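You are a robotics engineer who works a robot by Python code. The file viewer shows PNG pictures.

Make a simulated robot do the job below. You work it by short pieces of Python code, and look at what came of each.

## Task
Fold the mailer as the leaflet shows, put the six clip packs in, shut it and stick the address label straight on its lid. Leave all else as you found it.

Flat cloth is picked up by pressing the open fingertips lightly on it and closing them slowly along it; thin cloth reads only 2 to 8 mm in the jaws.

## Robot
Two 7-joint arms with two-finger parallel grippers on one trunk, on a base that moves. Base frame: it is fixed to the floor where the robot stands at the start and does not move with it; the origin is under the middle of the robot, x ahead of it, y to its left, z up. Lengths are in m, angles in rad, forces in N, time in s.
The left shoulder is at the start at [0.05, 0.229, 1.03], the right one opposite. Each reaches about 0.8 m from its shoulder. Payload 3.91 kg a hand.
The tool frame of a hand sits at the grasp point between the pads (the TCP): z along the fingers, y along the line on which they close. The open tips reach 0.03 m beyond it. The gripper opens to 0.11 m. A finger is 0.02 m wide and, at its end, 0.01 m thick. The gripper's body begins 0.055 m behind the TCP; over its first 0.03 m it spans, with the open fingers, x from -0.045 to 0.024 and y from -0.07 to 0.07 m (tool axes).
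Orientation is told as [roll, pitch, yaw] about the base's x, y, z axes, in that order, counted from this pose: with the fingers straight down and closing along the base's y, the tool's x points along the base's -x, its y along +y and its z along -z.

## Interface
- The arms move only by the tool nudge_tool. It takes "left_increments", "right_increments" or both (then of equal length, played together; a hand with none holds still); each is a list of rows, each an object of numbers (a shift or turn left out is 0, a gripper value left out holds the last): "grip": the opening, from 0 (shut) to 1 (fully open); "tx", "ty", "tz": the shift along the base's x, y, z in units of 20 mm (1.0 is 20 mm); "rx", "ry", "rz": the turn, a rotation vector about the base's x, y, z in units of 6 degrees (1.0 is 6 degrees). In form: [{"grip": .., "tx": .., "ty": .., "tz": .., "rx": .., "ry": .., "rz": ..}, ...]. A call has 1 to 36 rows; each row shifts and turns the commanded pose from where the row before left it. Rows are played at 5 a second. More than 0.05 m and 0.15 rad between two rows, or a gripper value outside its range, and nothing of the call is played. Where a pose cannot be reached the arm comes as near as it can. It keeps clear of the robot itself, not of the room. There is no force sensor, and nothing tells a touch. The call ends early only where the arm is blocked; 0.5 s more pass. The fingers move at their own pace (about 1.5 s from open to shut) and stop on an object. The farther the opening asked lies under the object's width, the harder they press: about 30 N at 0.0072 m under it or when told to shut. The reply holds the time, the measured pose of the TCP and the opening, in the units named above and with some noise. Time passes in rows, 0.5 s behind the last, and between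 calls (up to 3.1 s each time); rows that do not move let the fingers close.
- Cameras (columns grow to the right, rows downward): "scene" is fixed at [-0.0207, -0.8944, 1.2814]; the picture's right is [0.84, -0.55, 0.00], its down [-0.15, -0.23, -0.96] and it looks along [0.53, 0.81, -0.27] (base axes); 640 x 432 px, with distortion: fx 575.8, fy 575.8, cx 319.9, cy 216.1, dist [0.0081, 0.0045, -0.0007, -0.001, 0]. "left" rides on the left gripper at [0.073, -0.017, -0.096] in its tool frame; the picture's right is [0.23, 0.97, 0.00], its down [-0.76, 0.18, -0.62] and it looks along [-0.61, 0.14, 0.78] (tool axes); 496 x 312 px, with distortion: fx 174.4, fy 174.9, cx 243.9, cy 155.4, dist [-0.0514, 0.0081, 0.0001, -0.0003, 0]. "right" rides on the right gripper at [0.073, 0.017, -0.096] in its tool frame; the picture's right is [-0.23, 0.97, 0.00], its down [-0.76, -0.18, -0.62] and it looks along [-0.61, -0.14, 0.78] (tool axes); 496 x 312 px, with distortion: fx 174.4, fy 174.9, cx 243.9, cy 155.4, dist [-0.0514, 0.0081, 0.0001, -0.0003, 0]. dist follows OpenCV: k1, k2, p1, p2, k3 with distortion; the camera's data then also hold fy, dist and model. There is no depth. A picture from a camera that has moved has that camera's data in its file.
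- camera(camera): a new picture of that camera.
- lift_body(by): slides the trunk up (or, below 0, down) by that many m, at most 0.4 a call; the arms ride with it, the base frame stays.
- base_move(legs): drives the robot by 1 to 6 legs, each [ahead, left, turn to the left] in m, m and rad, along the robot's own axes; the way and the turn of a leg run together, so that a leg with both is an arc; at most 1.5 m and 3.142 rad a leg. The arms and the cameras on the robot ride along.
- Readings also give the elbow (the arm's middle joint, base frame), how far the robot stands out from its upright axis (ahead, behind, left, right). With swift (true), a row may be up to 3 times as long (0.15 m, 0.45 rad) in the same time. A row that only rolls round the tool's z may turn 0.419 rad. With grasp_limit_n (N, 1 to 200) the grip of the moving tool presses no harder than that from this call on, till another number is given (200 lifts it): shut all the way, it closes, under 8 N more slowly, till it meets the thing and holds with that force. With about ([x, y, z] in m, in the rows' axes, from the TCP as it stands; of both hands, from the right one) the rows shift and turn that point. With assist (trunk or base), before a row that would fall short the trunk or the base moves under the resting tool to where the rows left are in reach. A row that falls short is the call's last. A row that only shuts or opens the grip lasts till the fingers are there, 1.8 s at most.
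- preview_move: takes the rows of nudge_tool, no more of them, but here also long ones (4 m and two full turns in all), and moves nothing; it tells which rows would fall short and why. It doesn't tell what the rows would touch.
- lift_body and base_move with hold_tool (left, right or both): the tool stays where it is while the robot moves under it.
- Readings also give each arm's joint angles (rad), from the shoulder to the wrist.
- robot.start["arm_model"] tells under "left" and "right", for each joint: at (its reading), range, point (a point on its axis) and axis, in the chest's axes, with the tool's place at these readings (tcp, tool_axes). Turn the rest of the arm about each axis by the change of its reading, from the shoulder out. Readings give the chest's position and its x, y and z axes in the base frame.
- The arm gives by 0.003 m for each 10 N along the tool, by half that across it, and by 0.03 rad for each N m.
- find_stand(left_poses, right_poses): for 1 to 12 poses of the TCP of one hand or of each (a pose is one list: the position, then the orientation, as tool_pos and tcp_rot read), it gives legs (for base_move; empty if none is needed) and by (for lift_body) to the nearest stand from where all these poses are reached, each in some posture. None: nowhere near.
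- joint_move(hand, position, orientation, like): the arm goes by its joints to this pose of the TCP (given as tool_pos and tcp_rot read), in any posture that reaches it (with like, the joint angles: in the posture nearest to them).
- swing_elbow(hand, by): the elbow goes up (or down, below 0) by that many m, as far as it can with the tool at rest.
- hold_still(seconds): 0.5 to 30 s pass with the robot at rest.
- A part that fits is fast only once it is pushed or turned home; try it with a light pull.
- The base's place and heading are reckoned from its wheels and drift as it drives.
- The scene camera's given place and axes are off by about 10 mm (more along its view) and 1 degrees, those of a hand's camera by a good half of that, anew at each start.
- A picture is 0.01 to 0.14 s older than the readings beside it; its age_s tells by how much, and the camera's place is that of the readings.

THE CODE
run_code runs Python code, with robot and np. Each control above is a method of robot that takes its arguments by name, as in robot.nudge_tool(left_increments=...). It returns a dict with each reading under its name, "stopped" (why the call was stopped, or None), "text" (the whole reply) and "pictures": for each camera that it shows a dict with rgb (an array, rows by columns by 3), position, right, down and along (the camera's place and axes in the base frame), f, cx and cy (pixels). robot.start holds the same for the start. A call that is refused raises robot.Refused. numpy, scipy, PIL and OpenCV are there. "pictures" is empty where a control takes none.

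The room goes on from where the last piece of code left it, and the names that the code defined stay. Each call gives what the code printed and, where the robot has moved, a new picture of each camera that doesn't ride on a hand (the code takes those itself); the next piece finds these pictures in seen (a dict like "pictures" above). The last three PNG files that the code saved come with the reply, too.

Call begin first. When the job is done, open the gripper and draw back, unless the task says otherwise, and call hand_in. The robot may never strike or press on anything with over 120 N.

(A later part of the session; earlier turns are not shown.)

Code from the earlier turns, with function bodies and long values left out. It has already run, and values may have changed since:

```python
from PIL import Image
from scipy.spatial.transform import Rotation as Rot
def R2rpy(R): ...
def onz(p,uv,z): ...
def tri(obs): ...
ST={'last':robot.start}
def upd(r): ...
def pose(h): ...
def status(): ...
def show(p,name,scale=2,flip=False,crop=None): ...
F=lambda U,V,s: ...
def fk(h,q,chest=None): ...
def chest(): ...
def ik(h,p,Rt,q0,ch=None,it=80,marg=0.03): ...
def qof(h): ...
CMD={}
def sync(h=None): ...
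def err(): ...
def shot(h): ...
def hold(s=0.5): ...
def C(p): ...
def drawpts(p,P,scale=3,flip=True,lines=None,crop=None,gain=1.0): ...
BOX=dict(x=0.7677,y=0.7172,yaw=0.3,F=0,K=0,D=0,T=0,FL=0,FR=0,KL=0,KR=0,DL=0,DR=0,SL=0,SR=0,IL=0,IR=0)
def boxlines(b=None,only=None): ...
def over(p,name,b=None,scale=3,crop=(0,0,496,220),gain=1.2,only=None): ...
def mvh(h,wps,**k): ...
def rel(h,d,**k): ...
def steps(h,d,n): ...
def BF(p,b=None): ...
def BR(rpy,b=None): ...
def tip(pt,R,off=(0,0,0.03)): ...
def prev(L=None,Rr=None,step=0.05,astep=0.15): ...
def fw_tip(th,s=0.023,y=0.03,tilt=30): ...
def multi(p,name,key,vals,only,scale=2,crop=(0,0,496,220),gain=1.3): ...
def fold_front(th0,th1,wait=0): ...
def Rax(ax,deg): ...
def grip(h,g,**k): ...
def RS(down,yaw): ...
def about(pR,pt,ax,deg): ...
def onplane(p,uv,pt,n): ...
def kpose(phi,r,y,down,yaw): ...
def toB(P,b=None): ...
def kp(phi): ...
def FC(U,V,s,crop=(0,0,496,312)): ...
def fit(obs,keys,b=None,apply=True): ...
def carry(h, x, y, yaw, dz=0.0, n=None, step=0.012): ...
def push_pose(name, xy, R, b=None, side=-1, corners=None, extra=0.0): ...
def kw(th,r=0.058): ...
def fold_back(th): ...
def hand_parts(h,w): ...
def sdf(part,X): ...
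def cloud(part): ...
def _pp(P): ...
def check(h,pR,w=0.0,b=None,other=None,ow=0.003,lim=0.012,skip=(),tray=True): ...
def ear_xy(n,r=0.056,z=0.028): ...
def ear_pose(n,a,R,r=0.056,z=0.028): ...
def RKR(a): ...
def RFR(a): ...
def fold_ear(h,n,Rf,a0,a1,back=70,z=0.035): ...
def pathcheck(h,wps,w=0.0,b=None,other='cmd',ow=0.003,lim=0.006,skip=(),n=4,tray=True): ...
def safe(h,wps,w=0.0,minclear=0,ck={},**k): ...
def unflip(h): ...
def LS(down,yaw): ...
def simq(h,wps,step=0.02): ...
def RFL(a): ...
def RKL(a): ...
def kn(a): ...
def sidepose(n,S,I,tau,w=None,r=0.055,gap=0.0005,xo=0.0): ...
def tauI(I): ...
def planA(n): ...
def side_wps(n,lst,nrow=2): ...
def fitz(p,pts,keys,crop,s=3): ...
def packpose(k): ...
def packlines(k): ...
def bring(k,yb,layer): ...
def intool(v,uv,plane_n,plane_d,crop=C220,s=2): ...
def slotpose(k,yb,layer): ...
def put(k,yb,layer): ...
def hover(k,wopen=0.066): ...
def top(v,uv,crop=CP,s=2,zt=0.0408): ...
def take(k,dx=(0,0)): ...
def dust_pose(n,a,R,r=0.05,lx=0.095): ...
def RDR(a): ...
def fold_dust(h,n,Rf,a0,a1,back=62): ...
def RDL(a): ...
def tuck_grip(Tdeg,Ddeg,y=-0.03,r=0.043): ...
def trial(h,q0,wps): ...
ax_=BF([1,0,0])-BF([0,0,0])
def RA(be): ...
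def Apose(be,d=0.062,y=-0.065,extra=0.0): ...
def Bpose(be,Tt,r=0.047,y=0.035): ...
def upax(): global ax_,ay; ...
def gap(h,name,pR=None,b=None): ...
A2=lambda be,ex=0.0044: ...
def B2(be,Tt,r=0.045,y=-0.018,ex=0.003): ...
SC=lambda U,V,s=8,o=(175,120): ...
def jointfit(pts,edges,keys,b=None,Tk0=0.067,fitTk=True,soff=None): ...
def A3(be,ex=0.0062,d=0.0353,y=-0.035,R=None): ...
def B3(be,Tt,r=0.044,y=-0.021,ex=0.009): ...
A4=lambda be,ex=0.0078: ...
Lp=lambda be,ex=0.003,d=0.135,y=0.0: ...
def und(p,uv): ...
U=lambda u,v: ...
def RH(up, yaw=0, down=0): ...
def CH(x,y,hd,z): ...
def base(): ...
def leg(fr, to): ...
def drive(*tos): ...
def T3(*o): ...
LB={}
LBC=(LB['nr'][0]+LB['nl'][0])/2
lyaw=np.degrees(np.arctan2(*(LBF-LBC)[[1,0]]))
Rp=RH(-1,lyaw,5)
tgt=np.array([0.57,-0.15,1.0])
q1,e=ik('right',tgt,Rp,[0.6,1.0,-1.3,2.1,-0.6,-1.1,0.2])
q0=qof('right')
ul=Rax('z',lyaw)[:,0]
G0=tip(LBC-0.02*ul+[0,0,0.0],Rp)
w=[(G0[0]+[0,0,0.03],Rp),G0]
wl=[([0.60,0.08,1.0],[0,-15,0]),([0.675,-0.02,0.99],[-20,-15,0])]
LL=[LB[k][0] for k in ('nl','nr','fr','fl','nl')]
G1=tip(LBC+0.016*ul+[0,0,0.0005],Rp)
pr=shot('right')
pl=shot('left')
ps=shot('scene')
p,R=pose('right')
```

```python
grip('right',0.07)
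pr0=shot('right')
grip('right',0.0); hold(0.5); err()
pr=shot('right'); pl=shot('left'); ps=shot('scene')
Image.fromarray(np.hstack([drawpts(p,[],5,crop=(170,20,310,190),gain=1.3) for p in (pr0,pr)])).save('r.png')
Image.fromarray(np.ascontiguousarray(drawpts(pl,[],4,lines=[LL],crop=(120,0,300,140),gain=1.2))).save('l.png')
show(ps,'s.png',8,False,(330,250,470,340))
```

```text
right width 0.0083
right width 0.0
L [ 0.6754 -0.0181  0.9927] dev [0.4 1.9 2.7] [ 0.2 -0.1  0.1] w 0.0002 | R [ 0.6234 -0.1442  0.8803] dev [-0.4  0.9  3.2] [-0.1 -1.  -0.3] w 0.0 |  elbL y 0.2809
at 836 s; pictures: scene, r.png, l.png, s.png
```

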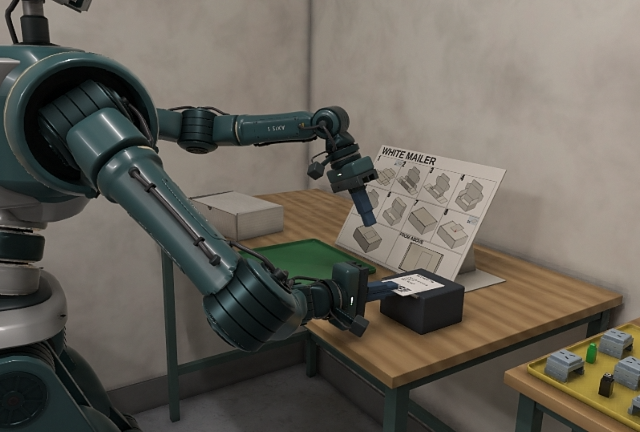

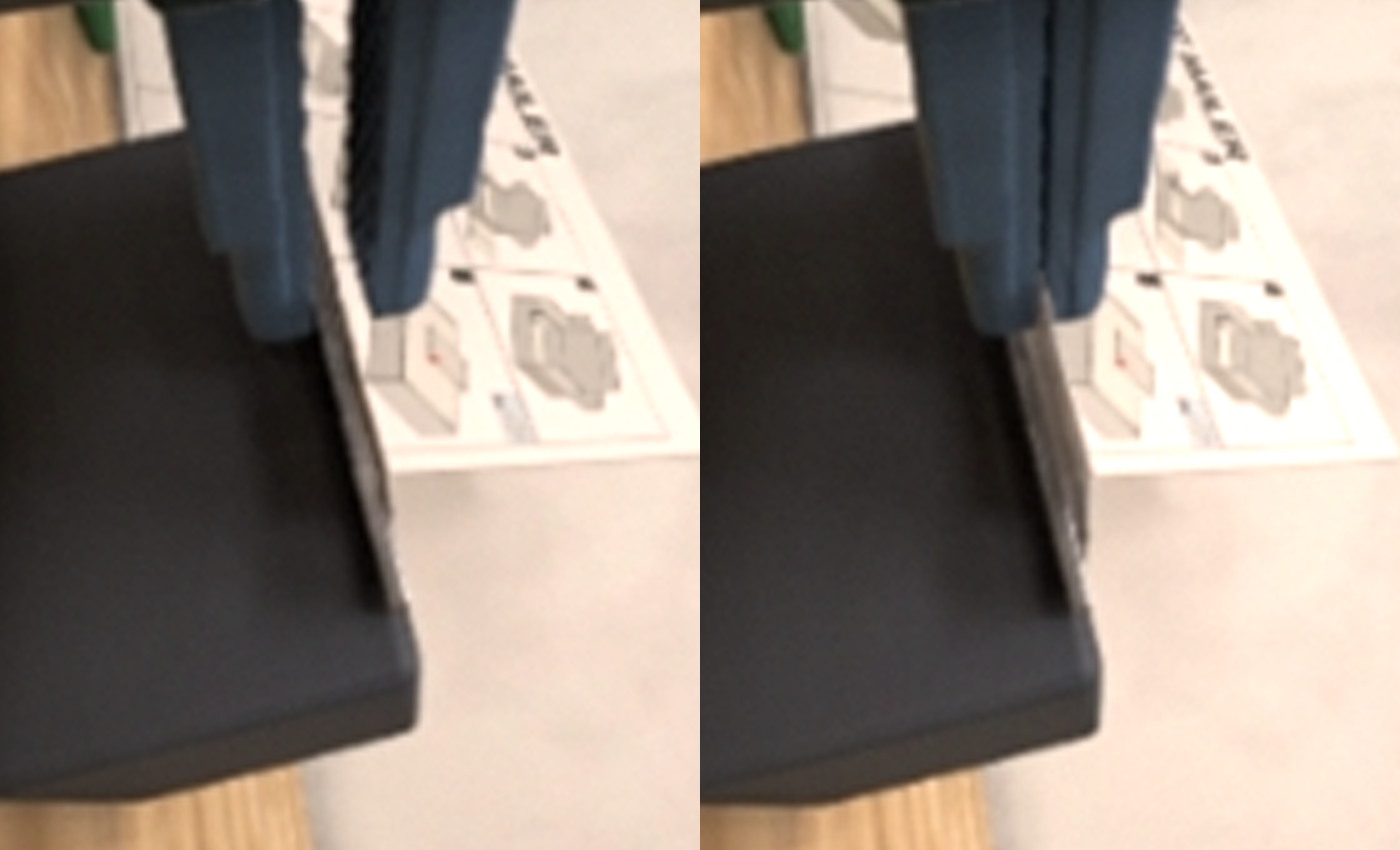

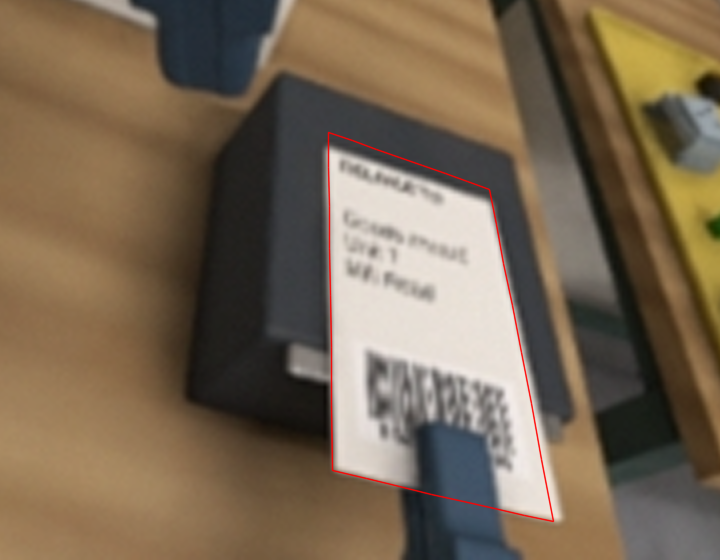

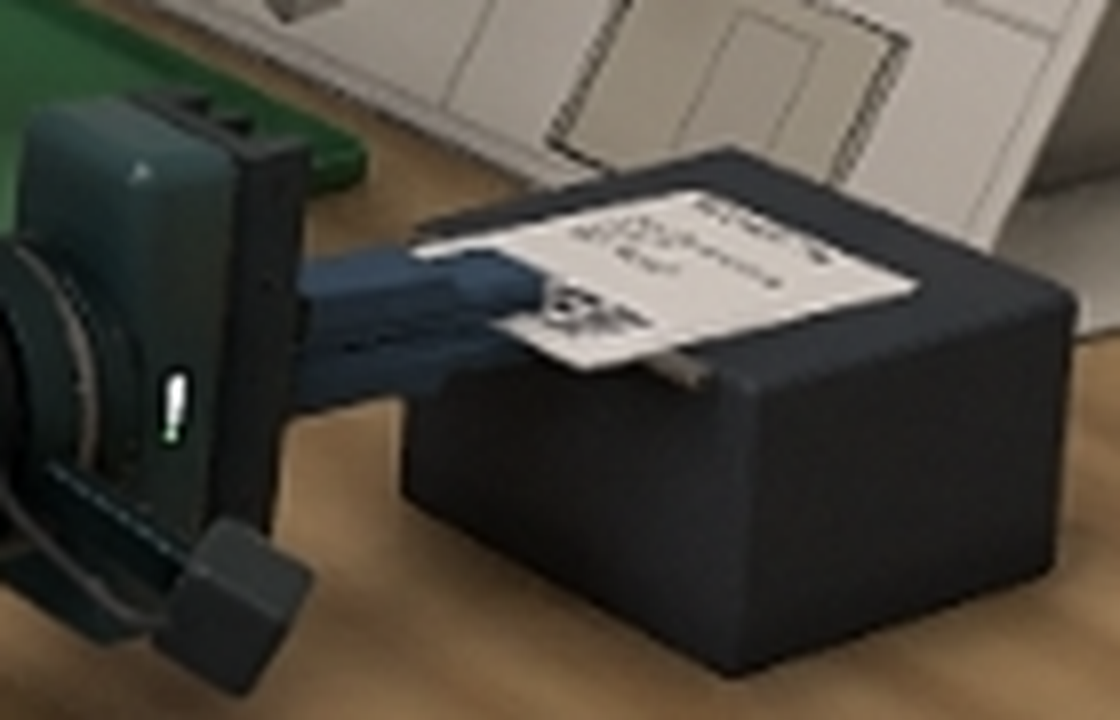

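```python
mvh('right',[(CMD['right'][0]+[0,0,0.014],None)],step=0.004)
pr=shot('right'); pl=shot('left'); ps=shot('scene')
Image.fromarray(np.hstack([drawpts(p,[],5,crop=(170,20,310,190),gain=1.3) for p in (pr,)])).save('r.png')
Image.fromarray(np.ascontiguousarray(drawpts(pl,[],4,lines=[LL],crop=(120,0,300,140),gain=1.2))).save('l.png')
show(ps,'s.png',8,False,(330,250,470,340))
```

```text
L [ 0.6757 -0.0181  0.9925] dev [0.7 1.9 2.5] [ 0.2 -0.1  0.1] w 0.0002 | R [ 0.6251 -0.1432  0.8918] dev [1.3 1.9 0.7] [-0.1 -0.  -0.2] w 0.0 |  elbL y 0.2809
at 837 s; pictures: scene, r.png, l.png, s.png
```

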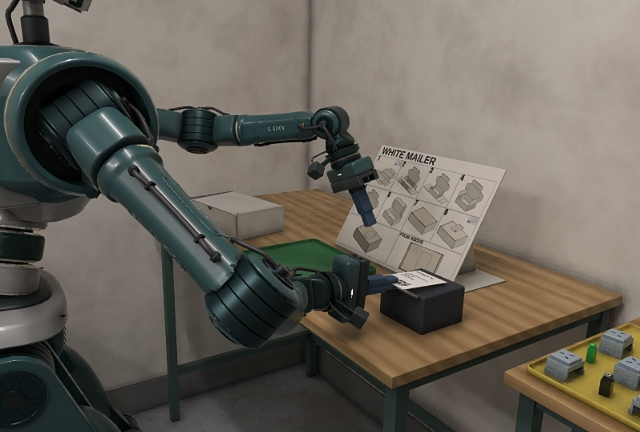

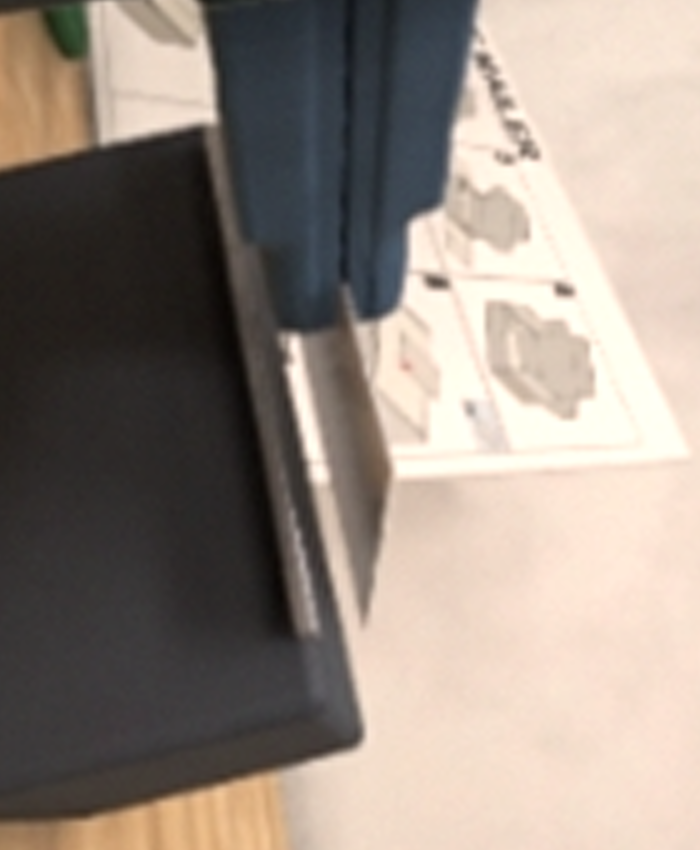

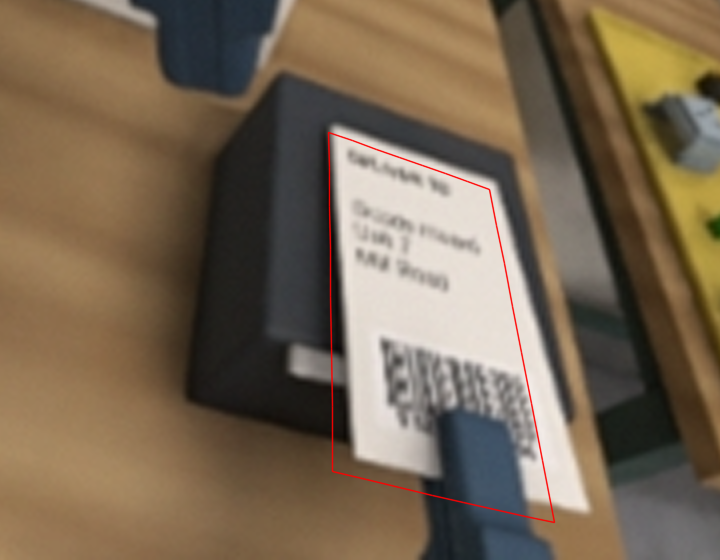

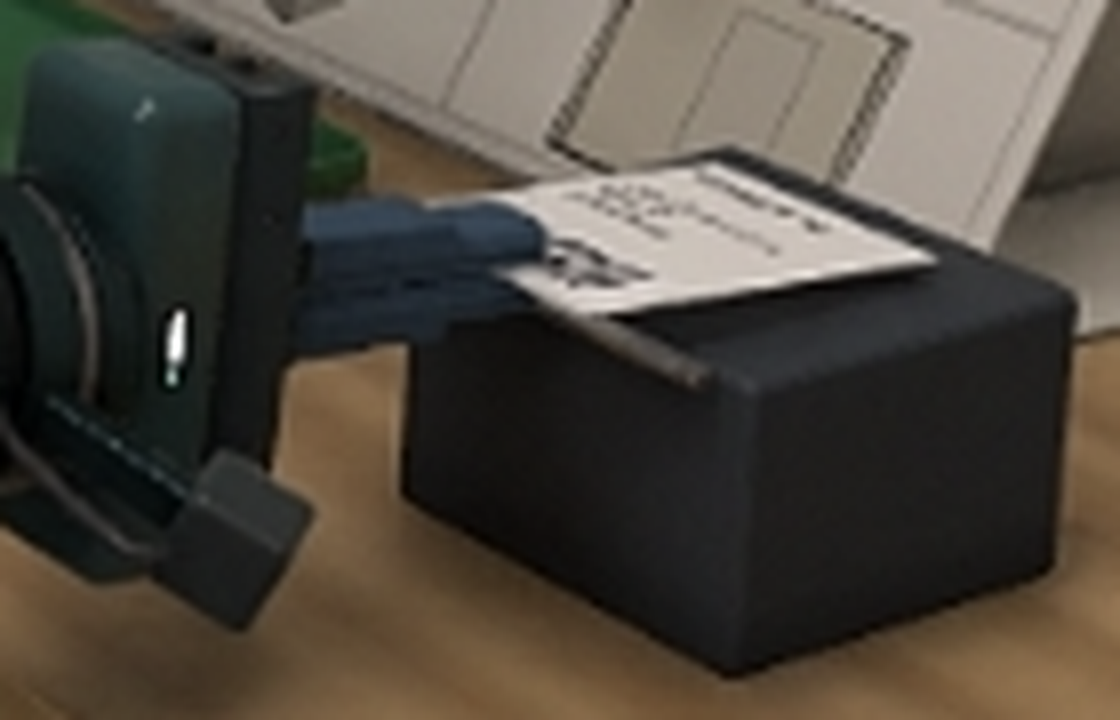

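```python
mvh('left',[([0.62,0.06,1.03],[-10,-15,0]),([0.55,0.20,1.03],[0,-10,0])])
mvh('right',[(CMD['right'][0]+[0,0,0.03],None),(np.array([0.58,-0.13,0.98]),None)],step=0.012)
pr=shot('right'); ps=shot('scene')
Image.fromarray(np.hstack([drawpts(p,[],5,crop=(170,20,310,190),gain=1.3) for p in (pr,)])).save('r.png')
show(ps,'s.png',5,False,(280,170,480,340))
# placement feasibility
Rq=RH(-1,BOX['yaw'],7); P1=tip(BF([-0.04,-0.02,0.088]),Rq)
for c in ((0.12,0.42,10,1.195),(0.12,0.45,10,1.195),(0.14,0.45,15,1.195),(0.10,0.47,5,1.195),(0.12,0.45,10,1.15)):
    ch=CH(*c); q,e=ik('right',P1[0],Rq,[0.9,0.2,-1.5,1.5,-0.6,-1.4,0.1],ch); pts=fk('right',q,ch)[2]
    out='R %s e%.0f elb %s'%(q.round(2),e*1000,pts[3].round(2))
    q,e=ik('left',BF([0.04,-0.02,0.11]),BR([0,-15,0]),qof('left'),ch); pts=fk('left',q,ch)[2]
    print(c,out,'| L %s e%.0f elb %s'%(q.round(2),e*1000,pts[3].round(2)))
```

```text
L [0.5515 0.1975 1.031 ] dev [ 1.5 -2.5  1. ] [-0.1 -0.2 -0.4] w 0.0002 | R [ 0.6253 -0.1428  0.8915] dev [1.5 2.3 0.4] [-0.1 -0.  -0.2] w 0.0 |  elbL y 0.4733
L [0.5523 0.1982 1.0311] dev [ 2.3 -1.8  1.1] [ 0.1 -0.2 -0.2] w 0.0002 | R [ 0.5817 -0.1292  0.98  ] dev [1.7 0.8 0. ] [-0.1 -0.  -0.2] w 0.0 |  elbL y 0.471
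(0.12, 0.42, 10, 1.195) R [ 0.8  -0.01 -1.59  1.35 -0.66 -1.43  0.14] e0 elb [0.42 0.26 0.98] | L [ 1.29  0.2  -1.36  0.98 -2.07  1.35 -2.37] e0 elb [0.41 0.75 1.11]
(0.12, 0.45, 10, 1.195) R [ 0.79  0.09 -1.59  1.47 -0.66 -1.44  0.14] e0 elb [0.43 0.26 0.98] | L [ 1.29  0.13 -1.37  0.95 -2.08  1.35 -2.34] e0 elb [0.42 0.76 1.11]
(0.14, 0.45, 15, 1.195) R [ 0.76  0.18 -1.59  1.58 -0.69 -1.55  0.13] e0 elb [0.46 0.26 0.97] | L [ 1.29  0.04 -1.39  0.95 -2.08  1.35 -2.34] e0 elb [0.42 0.76 1.11]
(0.1, 0.47, 5, 1.195) R [ 0.82  0.06 -1.6   1.41 -0.65 -1.33  0.15] e0 elb [0.4  0.27 0.98] | L [ 1.29  0.17 -1.36  0.93 -2.08  1.35 -2.31] e0 elb [0.42 0.76 1.11]
(0.12, 0.45, 10, 1.15) R [ 0.85  0.11 -1.55  1.59 -0.6  -1.5   0.04] e0 elb [0.44 0.26 0.94] | L [ 1.36  0.15 -1.35  1.   -2.04  1.43 -2.33] e0 elb [0.42 0.76 1.09]
at 842 s; pictures: scene, r.png, s.png
```

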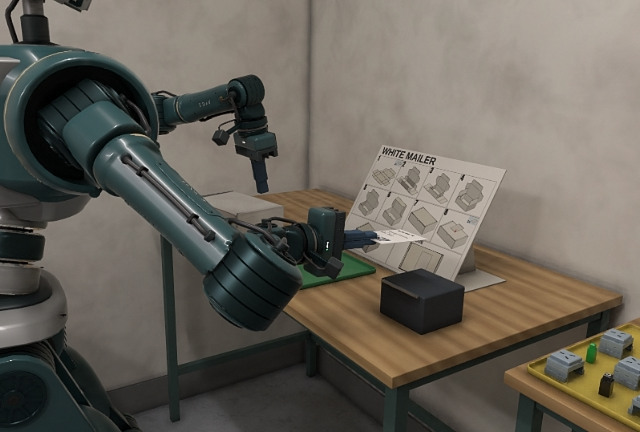

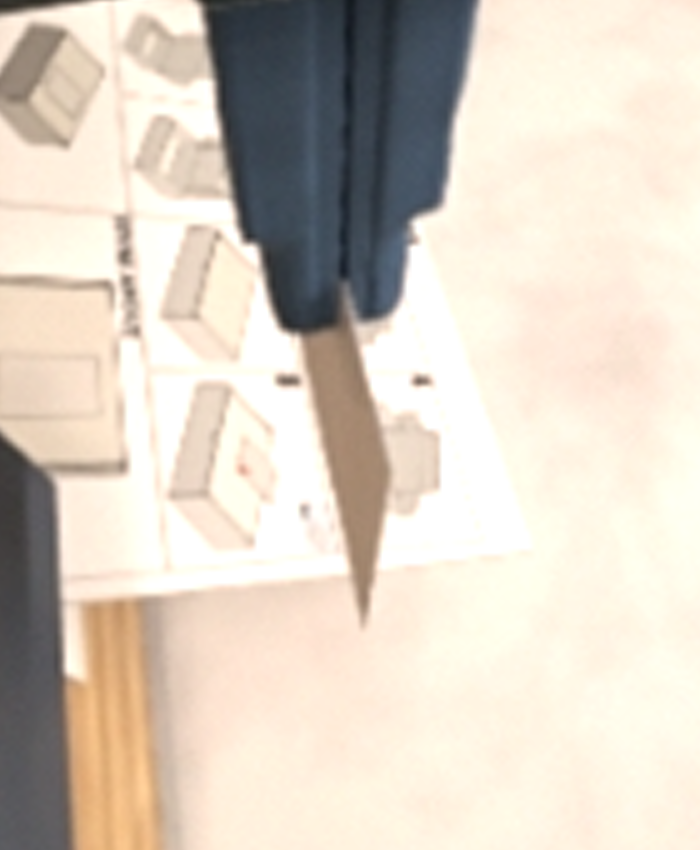

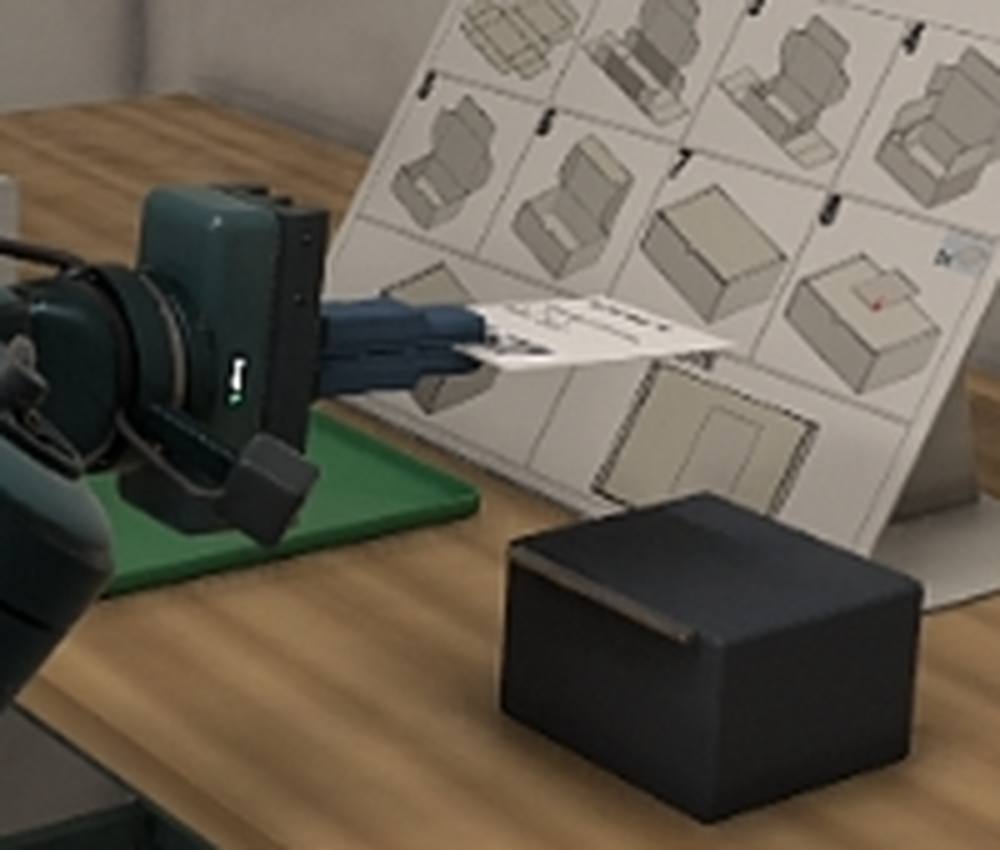

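```python
wl=[([0.48,0.38,1.05],[0,-5,50]),([0.36,0.58,1.05],[0,0,110])]
simq('left',wl); mvh('left',wl)
pl=shot('left'); show(pl,'l.png',3,True)
print(ST['last']['stands out'])
```

```text
[ 1.29  1.14 -1.1   2.14 -1.64  1.84 -1.3 ] e0 elb [0.29 0.6  1.17] wr [0.47 0.37 1.24]
[ 1.2   1.95 -1.15  2.12 -1.42  1.56 -1.01] e0 elb [0.06 0.62 1.24] wr [0.36 0.58 1.24]
L [0.3616 0.5796 1.0543] dev [ 1.6 -0.4  4.3] [-0.1  0.3 -0. ] w 0.0002 | R [ 0.5819 -0.1289  0.9799] dev [ 1.9  1.1 -0.1] [-0.1 -0.  -0.2] w 0.0 |  elbL y 0.6264
[0.522, 0.295, 0.583, 0.549]
at 846 s; pictures: scene, l.png
```

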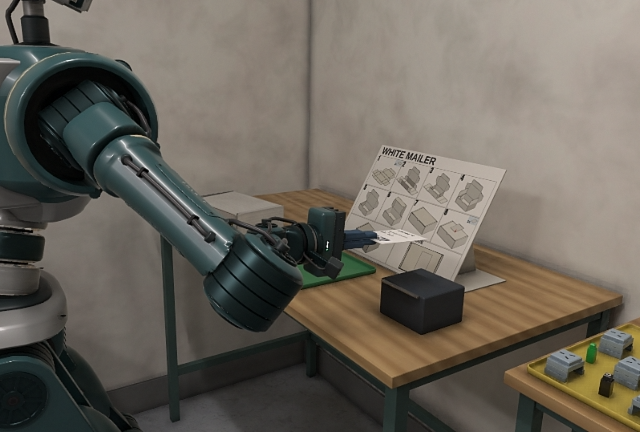

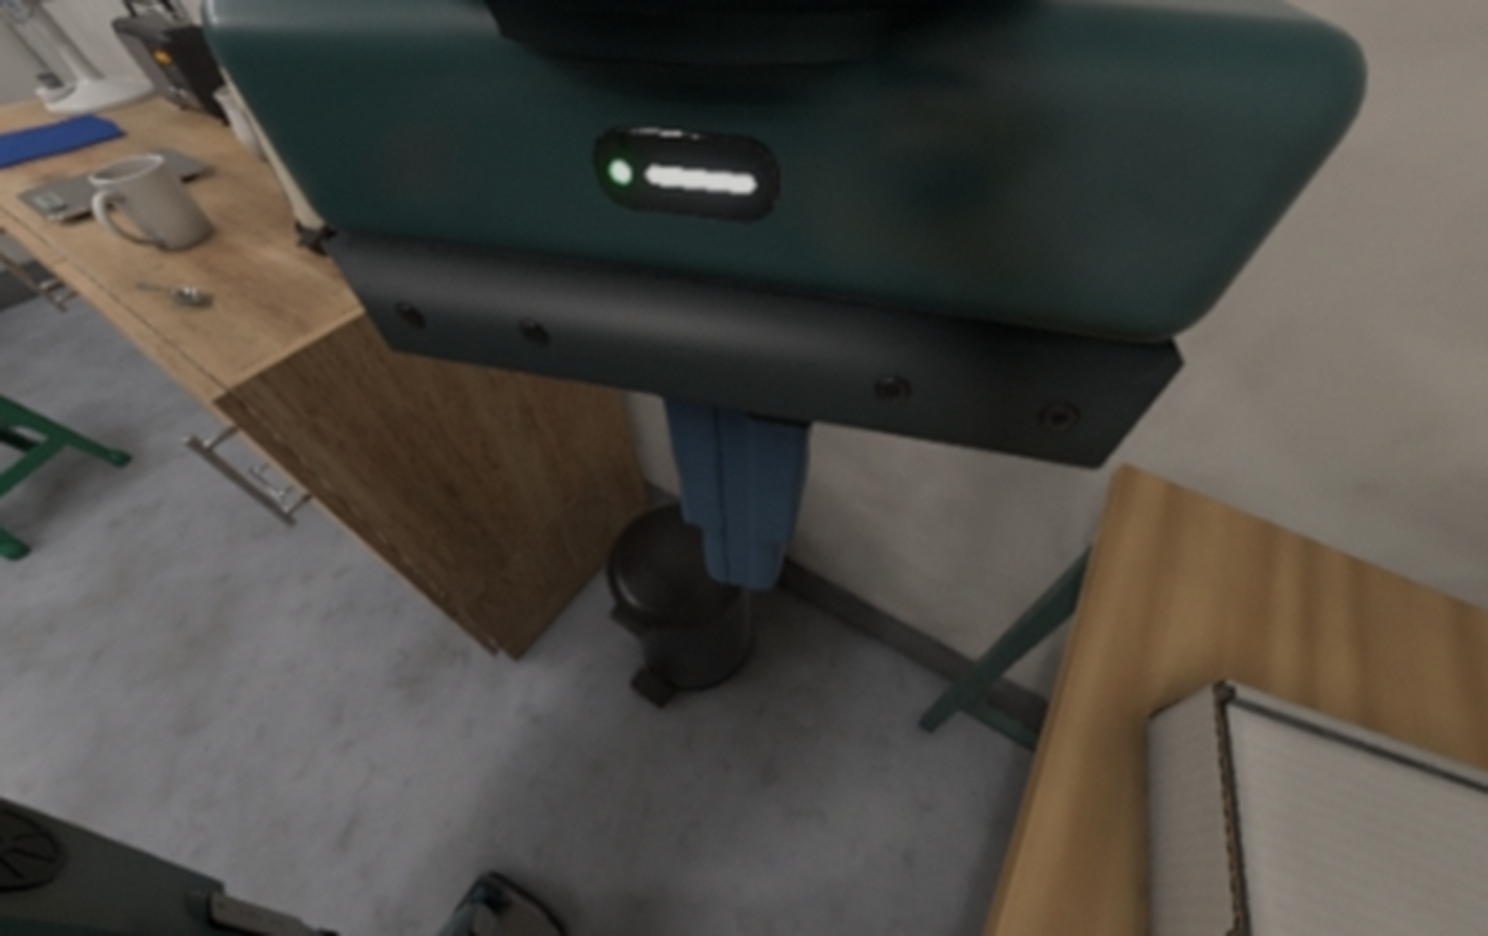

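```python
for n,(u,v),z in (('cab corner',(515,658),0),('cab back',(650,500),0),('pedal1',(632,685),0.02),('pedal2',(663,707),0.02),('bin front',(700,688),0),('bin right',(752,630),0),('foot',(490,873),0.05),('foot2',(560,925),0.05),('table leg',(928,728),0),('cab top .8',(215,400),0.8),('cab top .85',(215,400),0.85),('cab top .9',(215,400),0.9),('handle',(292,522),0.7)):
    print(n,np.round(onz(C(pl),F(u,v,3),z),3))
print(base())
```

```text
cab corner [-0.25   0.549  0.   ]
cab back [-0.272  1.048  0.   ]
pedal1 [0.014 0.648 0.02 ]
pedal2 [0.097 0.649 0.02 ]
bin front [0.134 0.726 0.   ]
bin right [0.158 0.895 0.   ]
foot [0.027 0.263 0.05 ]
foot2 [0.178 0.28  0.05 ]
table leg [0.579 0.914 0.   ]
cab top .8 [-0.275  0.528  0.8  ]
cab top .85 [-0.182  0.526  0.85 ]
cab top .9 [-0.089  0.524  0.9  ]
handle [-0.175  0.49   0.7  ]
[ 0.0944  0.0942 -0.009 ]
at 846 s; pictures: none, as the robot has not moved
```

```python
wl=[([0.48,0.38,1.05],[0,-5,50]),([0.53,0.27,1.04],[0,-10,0])]
mvh('left',wl)
for c in ((0.15,0.37,10,1.195),(0.15,0.37,18,1.195),(0.14,0.37,15,1.17)):
    ch=CH(*c)
    for P in (P1[0],P1[0]-0.07*ax_+[0,0,0.01]):
        q,e=ik('right',P,Rq,[0.9,0.2,-1.5,1.5,-0.6,-1.4,0.1],ch); pts=fk('right',q,ch)[2]
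        print(c,'R %s e%.0f elb %s wr %s'%(q.round(2),e*1000,pts[3].round(2),pts[5].round(2)))
    q,e=ik('left',BF([0.04,-0.02,0.11]),BR([0,-10,0]),qof('left'),ch); pts=fk('left',q,ch)[2]
    print('   L %s e%.0f elb %s'%(q.round(2),e*1000,pts[3].round(2)))
```

```text
L [0.5315 0.2687 1.0402] dev [ 1.5 -1.3  0.2] [ 0.1 -0.2  0.2] w 0.0002 | R [ 0.5795 -0.1284  0.9797] dev [-0.5  1.6 -0.3] [-0.1 -0.  -0.2] w 0.0 |  elbL y 0.5299
(0.15, 0.37, 10, 1.195) R [ 0.78 -0.18 -1.61  1.2  -0.67 -1.46  0.15] e0 elb [0.43 0.26 0.98] wr [0.43 0.56 0.92]
(0.15, 0.37, 10, 1.195) R [ 0.71 -0.16 -1.67  1.41 -0.72 -1.65  0.08] e0 elb [0.42 0.25 0.96] wr [0.36 0.55 0.93]
   L [ 1.27  0.35 -1.34  1.11 -1.99  1.42 -2.42] e0 elb [0.43 0.74 1.11]
(0.15, 0.37, 18, 1.195) R [ 0.77 -0.04 -1.56  1.33 -0.67 -1.56  0.14] e0 elb [0.46 0.26 0.97] wr [0.43 0.56 0.92]
(0.15, 0.37, 18, 1.195) R [ 0.71 -0.04 -1.63  1.51 -0.73 -1.75  0.08] e0 elb [0.45 0.26 0.96] wr [0.36 0.55 0.93]
   L [ 1.31  0.09 -1.36  0.85 -1.99  1.39 -2.55] e0 elb [0.41 0.71 1.12]
(0.14, 0.37, 15, 1.17) R [ 0.82 -0.07 -1.55  1.34 -0.63 -1.53  0.09] e0 elb [0.45 0.26 0.96] wr [0.43 0.56 0.92]
(0.14, 0.37, 15, 1.17) R [ 0.75 -0.07 -1.61  1.53 -0.69 -1.72  0.03] e0 elb [0.44 0.26 0.94] wr [0.36 0.55 0.93]
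   L [ 1.34  0.17 -1.34  0.91 -1.97  1.44 -2.53] e0 elb [0.41 0.71 1.1 ]
at 850 s; pictures: scene
```

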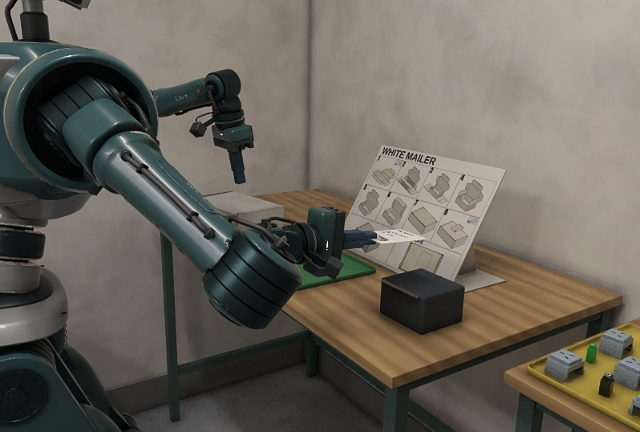

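```python
drive((0.145,0.38,np.radians(12)))
wl=[(BF([0.0,-0.01,0.20]),BR([0,-5,0]))]
simq('left',wl); safe('left',wl); grip('left',1.0)
b1=shot('left'); over(b1,'a.png',BOX,3,crop=(0,0,496,240),only=['D','SL','SR','F']); show(b1,'b.png',3,True,(0,0,496,240))
```

```text
left [0.5395 0.5927 1.0398] [ -0.1 -10.2  10.7] w 0.0002 q [1.351, 0.801, -1.216, 2.021, -1.792, 1.744, -1.979] elb [0.3347, 0.8213, 1.1579]
right [0.6635 0.2105 0.9816] [-85.    0.1 101.4] w 0.0 q [0.593, 1.019, -1.227, 2.159, -0.67, -1.073, 0.127] elb [0.3763, -0.1006, 1.0555]
t 856.9 stopped stopped in leg 1: the robot was blocked (the scanner: something stands in the base's way); the commanded pose is now the measured one base [0.1425, 0.3411, 0.172] chest [0.1408, 0.3441, 1.2002]
["stopped in leg 1: the robot was blocked (the scanner: something stands in the base's way); the commanded pose is now the measured one"]
[ 1.39  0.48 -1.29  1.26 -1.85  1.65 -2.42] e0 elb [0.41 0.75 1.15] wr [0.67 0.61 1.19]
L [0.684  0.6042 1.0023] dev [ 1.8 -4.  -0.7] [-0.   0.3  0.1] w 0.0002 | R [0.6632 0.2107 0.9817] dev [-0.3  0.2  0.1] [ 0.  -0.1  0. ] w 0.0 |  elbL y 0.7521
left width 0.11
at 860 s; pictures: scene, a.png, b.png
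```

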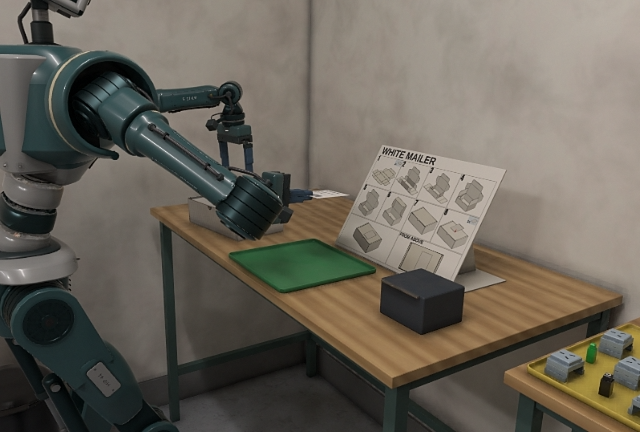

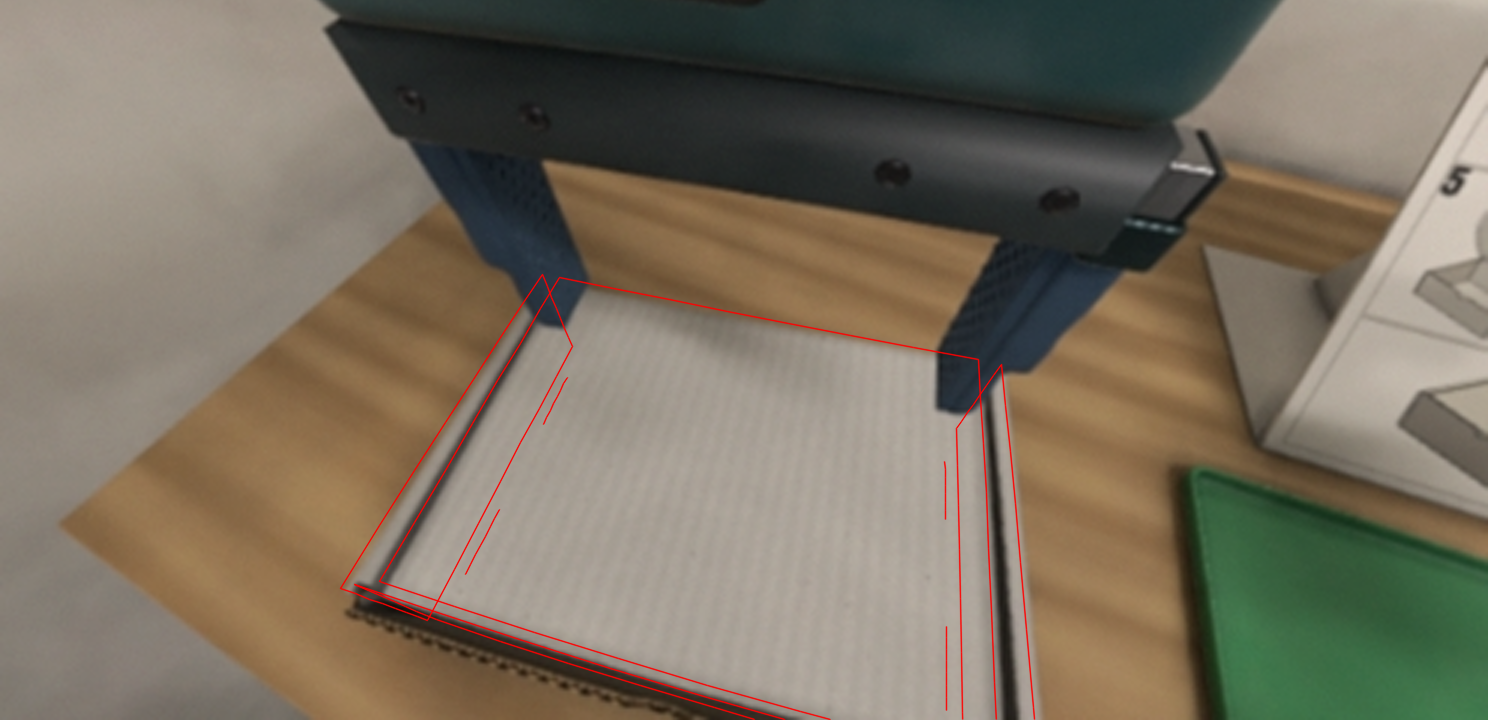

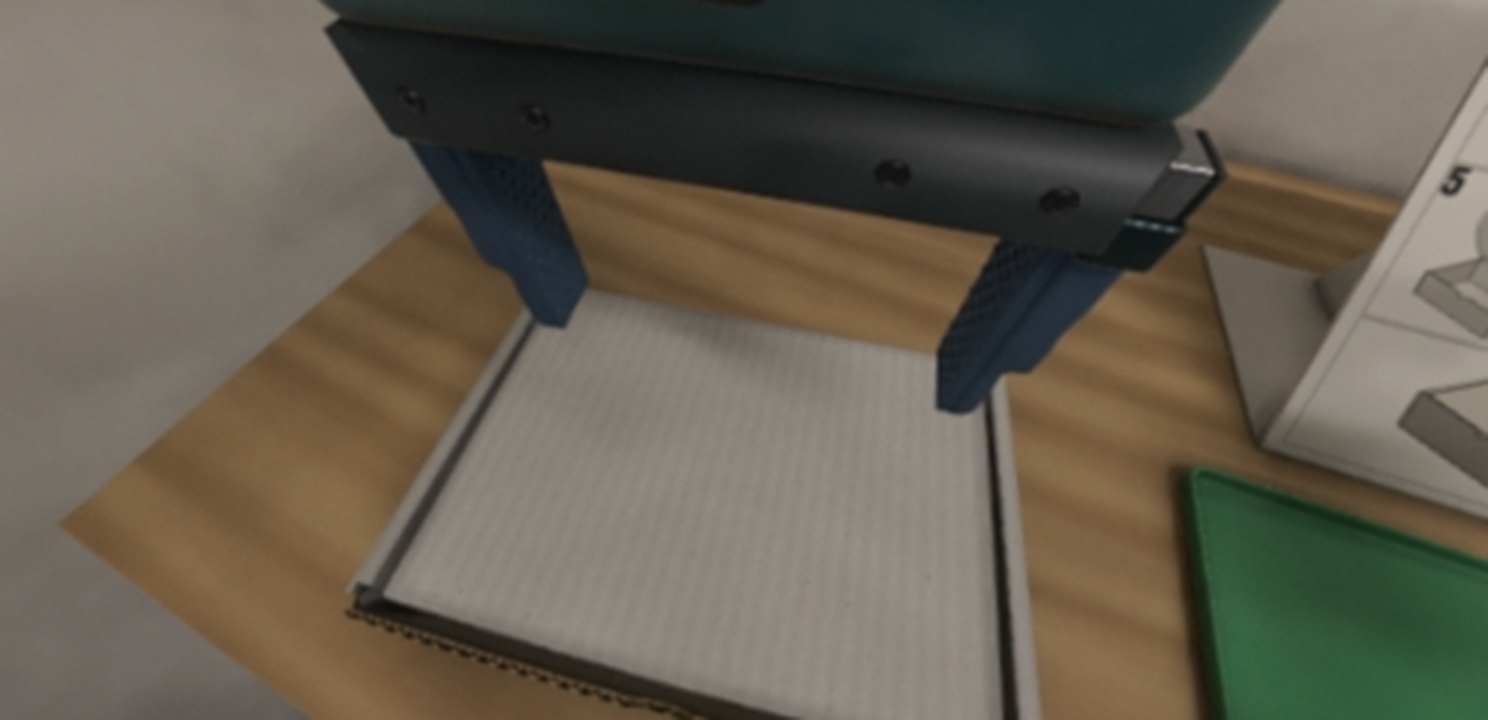

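```python
grip('left',0.0)
mvh('left',[(BF([-0.04,-0.02,0.22]),BR([0,0,0]))])
bb=base(); drive((bb[0]+0.015,bb[1],np.radians(15.5)))
wl=[(BF([-0.045,-0.03,0.21]),BR([0,0,0]))]; safe('left',wl)
b1=shot('left'); show(b1,'a.png',4,True,(60,0,400,200))
wl=[(BF([-0.03,0.03,0.19]),BR([0,3,10]))]; safe('left',wl)
b2=shot('left'); show(b2,'b.png',4,True,(40,0,380,200))
wl=[(BF([-0.03,-0.10,0.19]),BR([0,3,-5]))]; safe('left',wl)
b3=shot('left'); show(b3,'c.png',4,True,(120,0,460,200))
```

```text
left width 0.0003
L [0.645  0.5907 1.0232] dev [ 0.7 -1.3  0.2] [-0.2  0.1  0.1] w 0.0003 | R [0.6636 0.2105 0.9815] dev [ 0.1  0.  -0.1] [0. 0. 0.] w 0.0 |  elbL y 0.7592
left [0.6308 0.643  1.0233] [ 0.   0.2 15.1] w 0.0003 q [1.408, 0.504, -1.267, 1.377, -1.752, 1.761, -2.323] elb [0.3712, 0.785, 1.1599]
right [0.6877 0.2658 0.9803] [-84.9   0.1 107.5] w 0.0 q [0.593, 1.019, -1.227, 2.159, -0.67, -1.073, 0.127] elb [0.4378, -0.0766, 1.0539]
t 864.1 stopped None base [0.1516, 0.3446, 0.277] chest [0.1545, 0.3447, 1.1999]
L [0.6425 0.5814 1.0114] dev [ 1.6  0.1 -1.6] [0.  0.2 0.4] w 0.0003 | R [0.6877 0.2659 0.9804] dev [0.  0.1 0.1] [0. 0. 0.] w 0.0 |  elbL y 0.7464
L [0.6479 0.6416 0.9934] dev [ 1.6 -1.4  0.4] [-0.2 -0.3  0.3] w 0.0003 | R [0.6878 0.2656 0.9804] dev [ 0.1 -0.2  0.1] [0. 0. 0.] w 0.0 |  elbL y 0.768
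L [0.6675 0.5114 0.9951] dev [ 0.7 -3.2  2.1] [0.1 0.1 0.2] w 0.0003 | R [0.6878 0.2657 0.9804] dev [ 0.1 -0.1  0.1] [0. 0. 0.] w 0.0 |  elbL y 0.6806
at 869 s; pictures: scene, a.png, b.png, c.png
```

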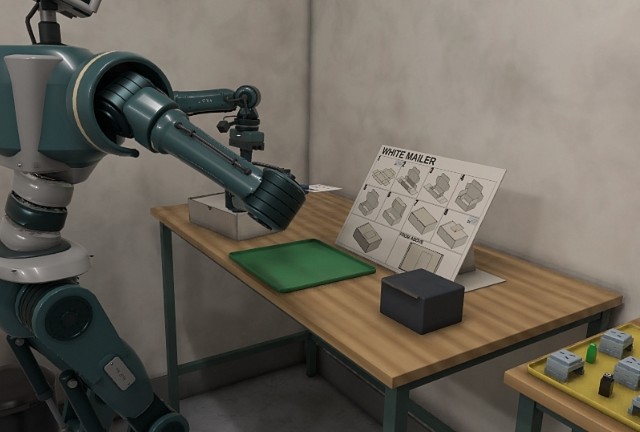

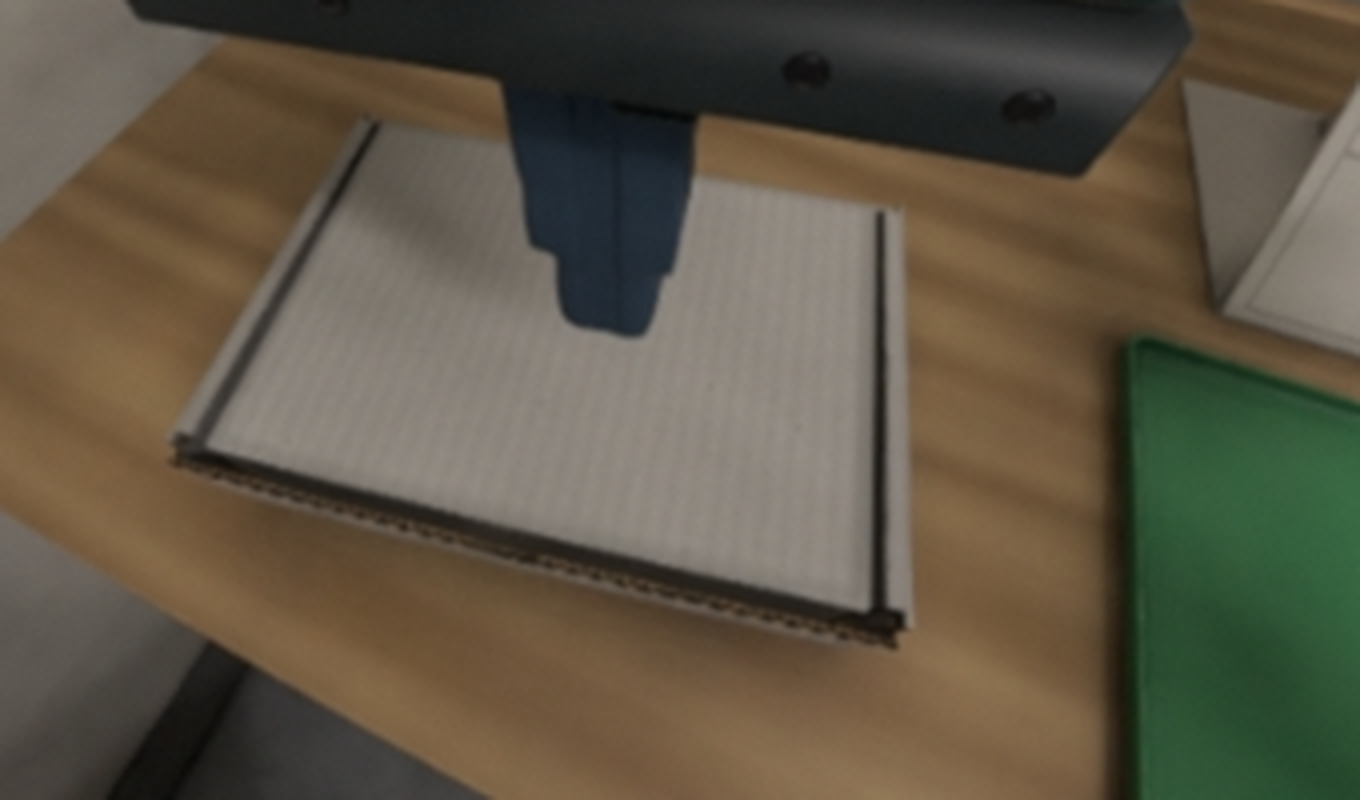

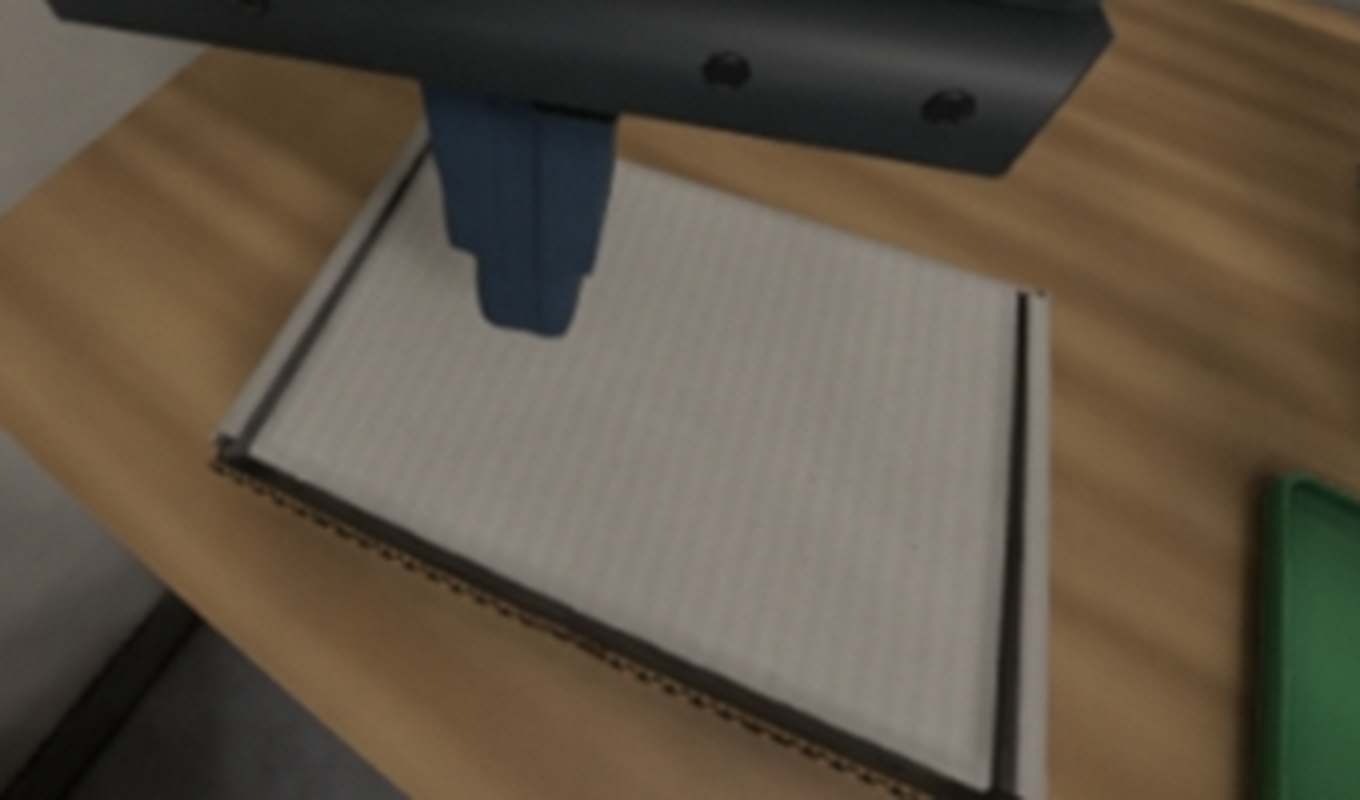

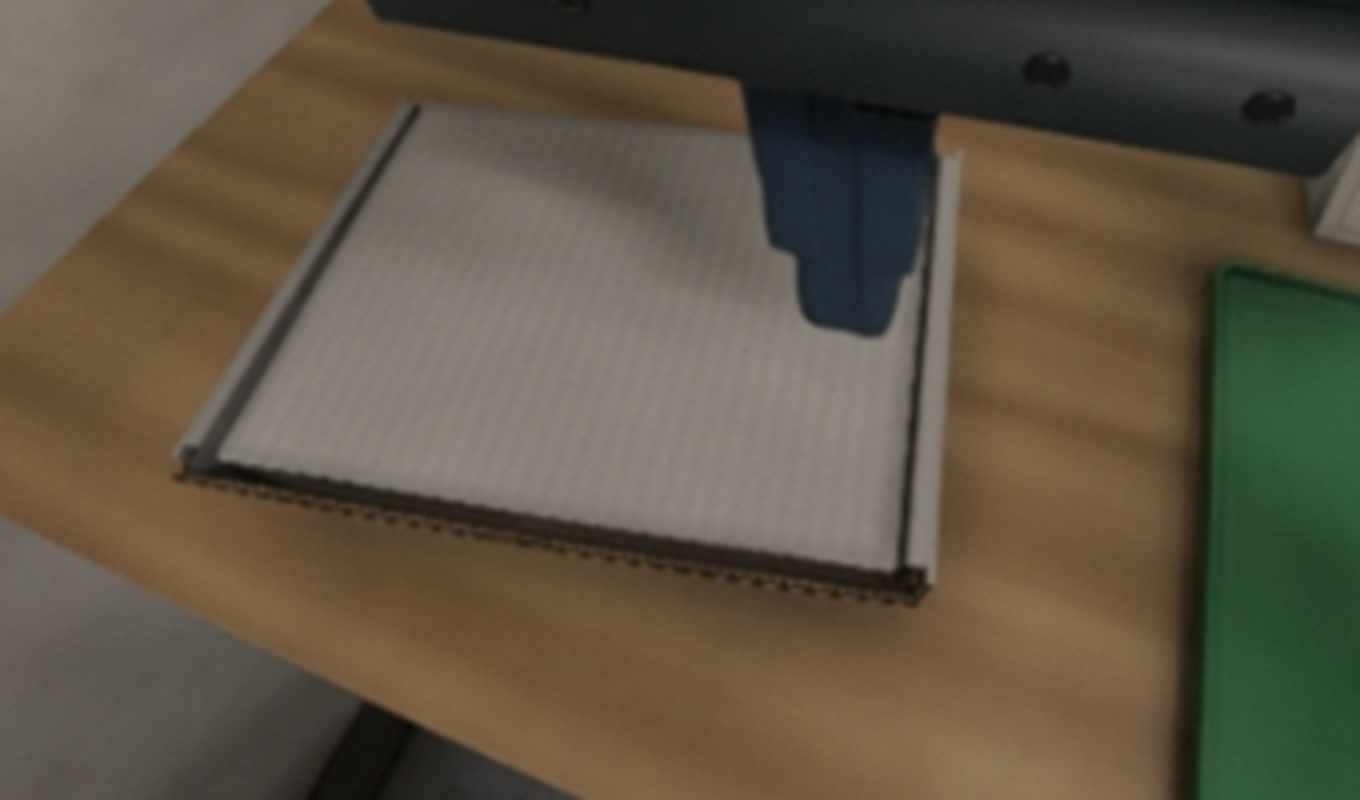

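```python
c1,c2,c3=(60,0,400,200),(40,0,380,200),(120,0,460,200)
crs={id(b1):c1,id(b2):c2,id(b3):c3}
def T4(*o): return tri([(C(p),FC(u,v,4,crs[id(p)])) for p,u,v in o])
LD={}
for n,o in dict(FL=[(b1,205,447),(b2,248,452),(b3,218,459)],FR=[(b1,871,613),(b2,990,793),(b3,897,572)],BL=[(b1,381,122),(b3,423,104)],BR=[(b1,876,208),(b2,1016,289)],
  sFL=[(b1,168,440),(b2,211,441),(b3,173,457)],sFR=[(b1,915,628),(b3,937,585)],sBL=[(b1,357,118),(b3,402,100)],sBR=[(b1,904,208),(b2,1049,291),(b3,962,152)],
  wFL=[(b1,172,460),(b2,211,466),(b3,175,477)],wFR=[(b1,897,645),(b3,918,603)]).items():
    X,e=T4(*o); LD[n]=X; print(n,X.round(4),toB(X).round(4),np.round(e,4))
for a,b_ in (('FL','FR'),('BL','BR'),('sFL','sFR'),('sBL','sBR')):
    d=LD[a]-LD[b_]; print(a,b_,np.degrees(np.arctan2(-d[0],d[1])).round(2),np.linalg.norm(d).round(4))
for a,b_ in (('BL','FL'),('BR','FR'),('sBL','sFL'),('sBR','sFR')):
    d=LD[a]-LD[b_]; print(a,b_,np.degrees(np.arctan2(d[1],d[0])).round(2),np.linalg.norm(d).round(4))
```

```text
FL [0.5841 0.7171 0.8716] [-0.0797  0.113   0.0686] [0.0006 0.0009 0.0003]
FR [0.6234 0.4882 0.8718] [-0.0771 -0.1192  0.0688] [0.0006 0.001  0.0006]
BL [0.7367 0.7424 0.8785] [0.075  0.1139 0.0755] [0.0003 0.0003]
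BR [0.7748 0.5154 0.8785] [ 0.0768 -0.1162  0.0755] [0.0004 0.0004]
sFL [0.5801 0.7266 0.8783] [-0.0822  0.123   0.0753] [0.0008 0.001  0.0002]
sFR [0.6239 0.4758 0.8745] [-0.0784 -0.1315  0.0715] [0.0002 0.0002]
sBL [0.7388 0.7596 0.8729] [0.0797 0.1305 0.0699] [0.0007 0.0007]
sBR [0.782  0.5036 0.8766] [ 0.082  -0.129   0.0736] [0.0002 0.0003 0.0004]
wFL [0.5751 0.7205 0.8783] [-0.088   0.1178  0.0753] [0.0011 0.0015 0.0004]
wFR [0.6177 0.4799 0.8733] [-0.0839 -0.1265  0.0703] [0.0001 0.0001]
FL FR 9.73 0.2322
BL BR 9.53 0.2301
sFL sFR 9.92 0.2546
sBL sBR 9.58 0.2596
BL FL 9.4 0.1549
BR FR 10.18 0.1541
sBL sFL 11.75 0.1622
sBR sFR 9.99 0.1605
at 869 s; pictures: none, as the robot has not moved
```

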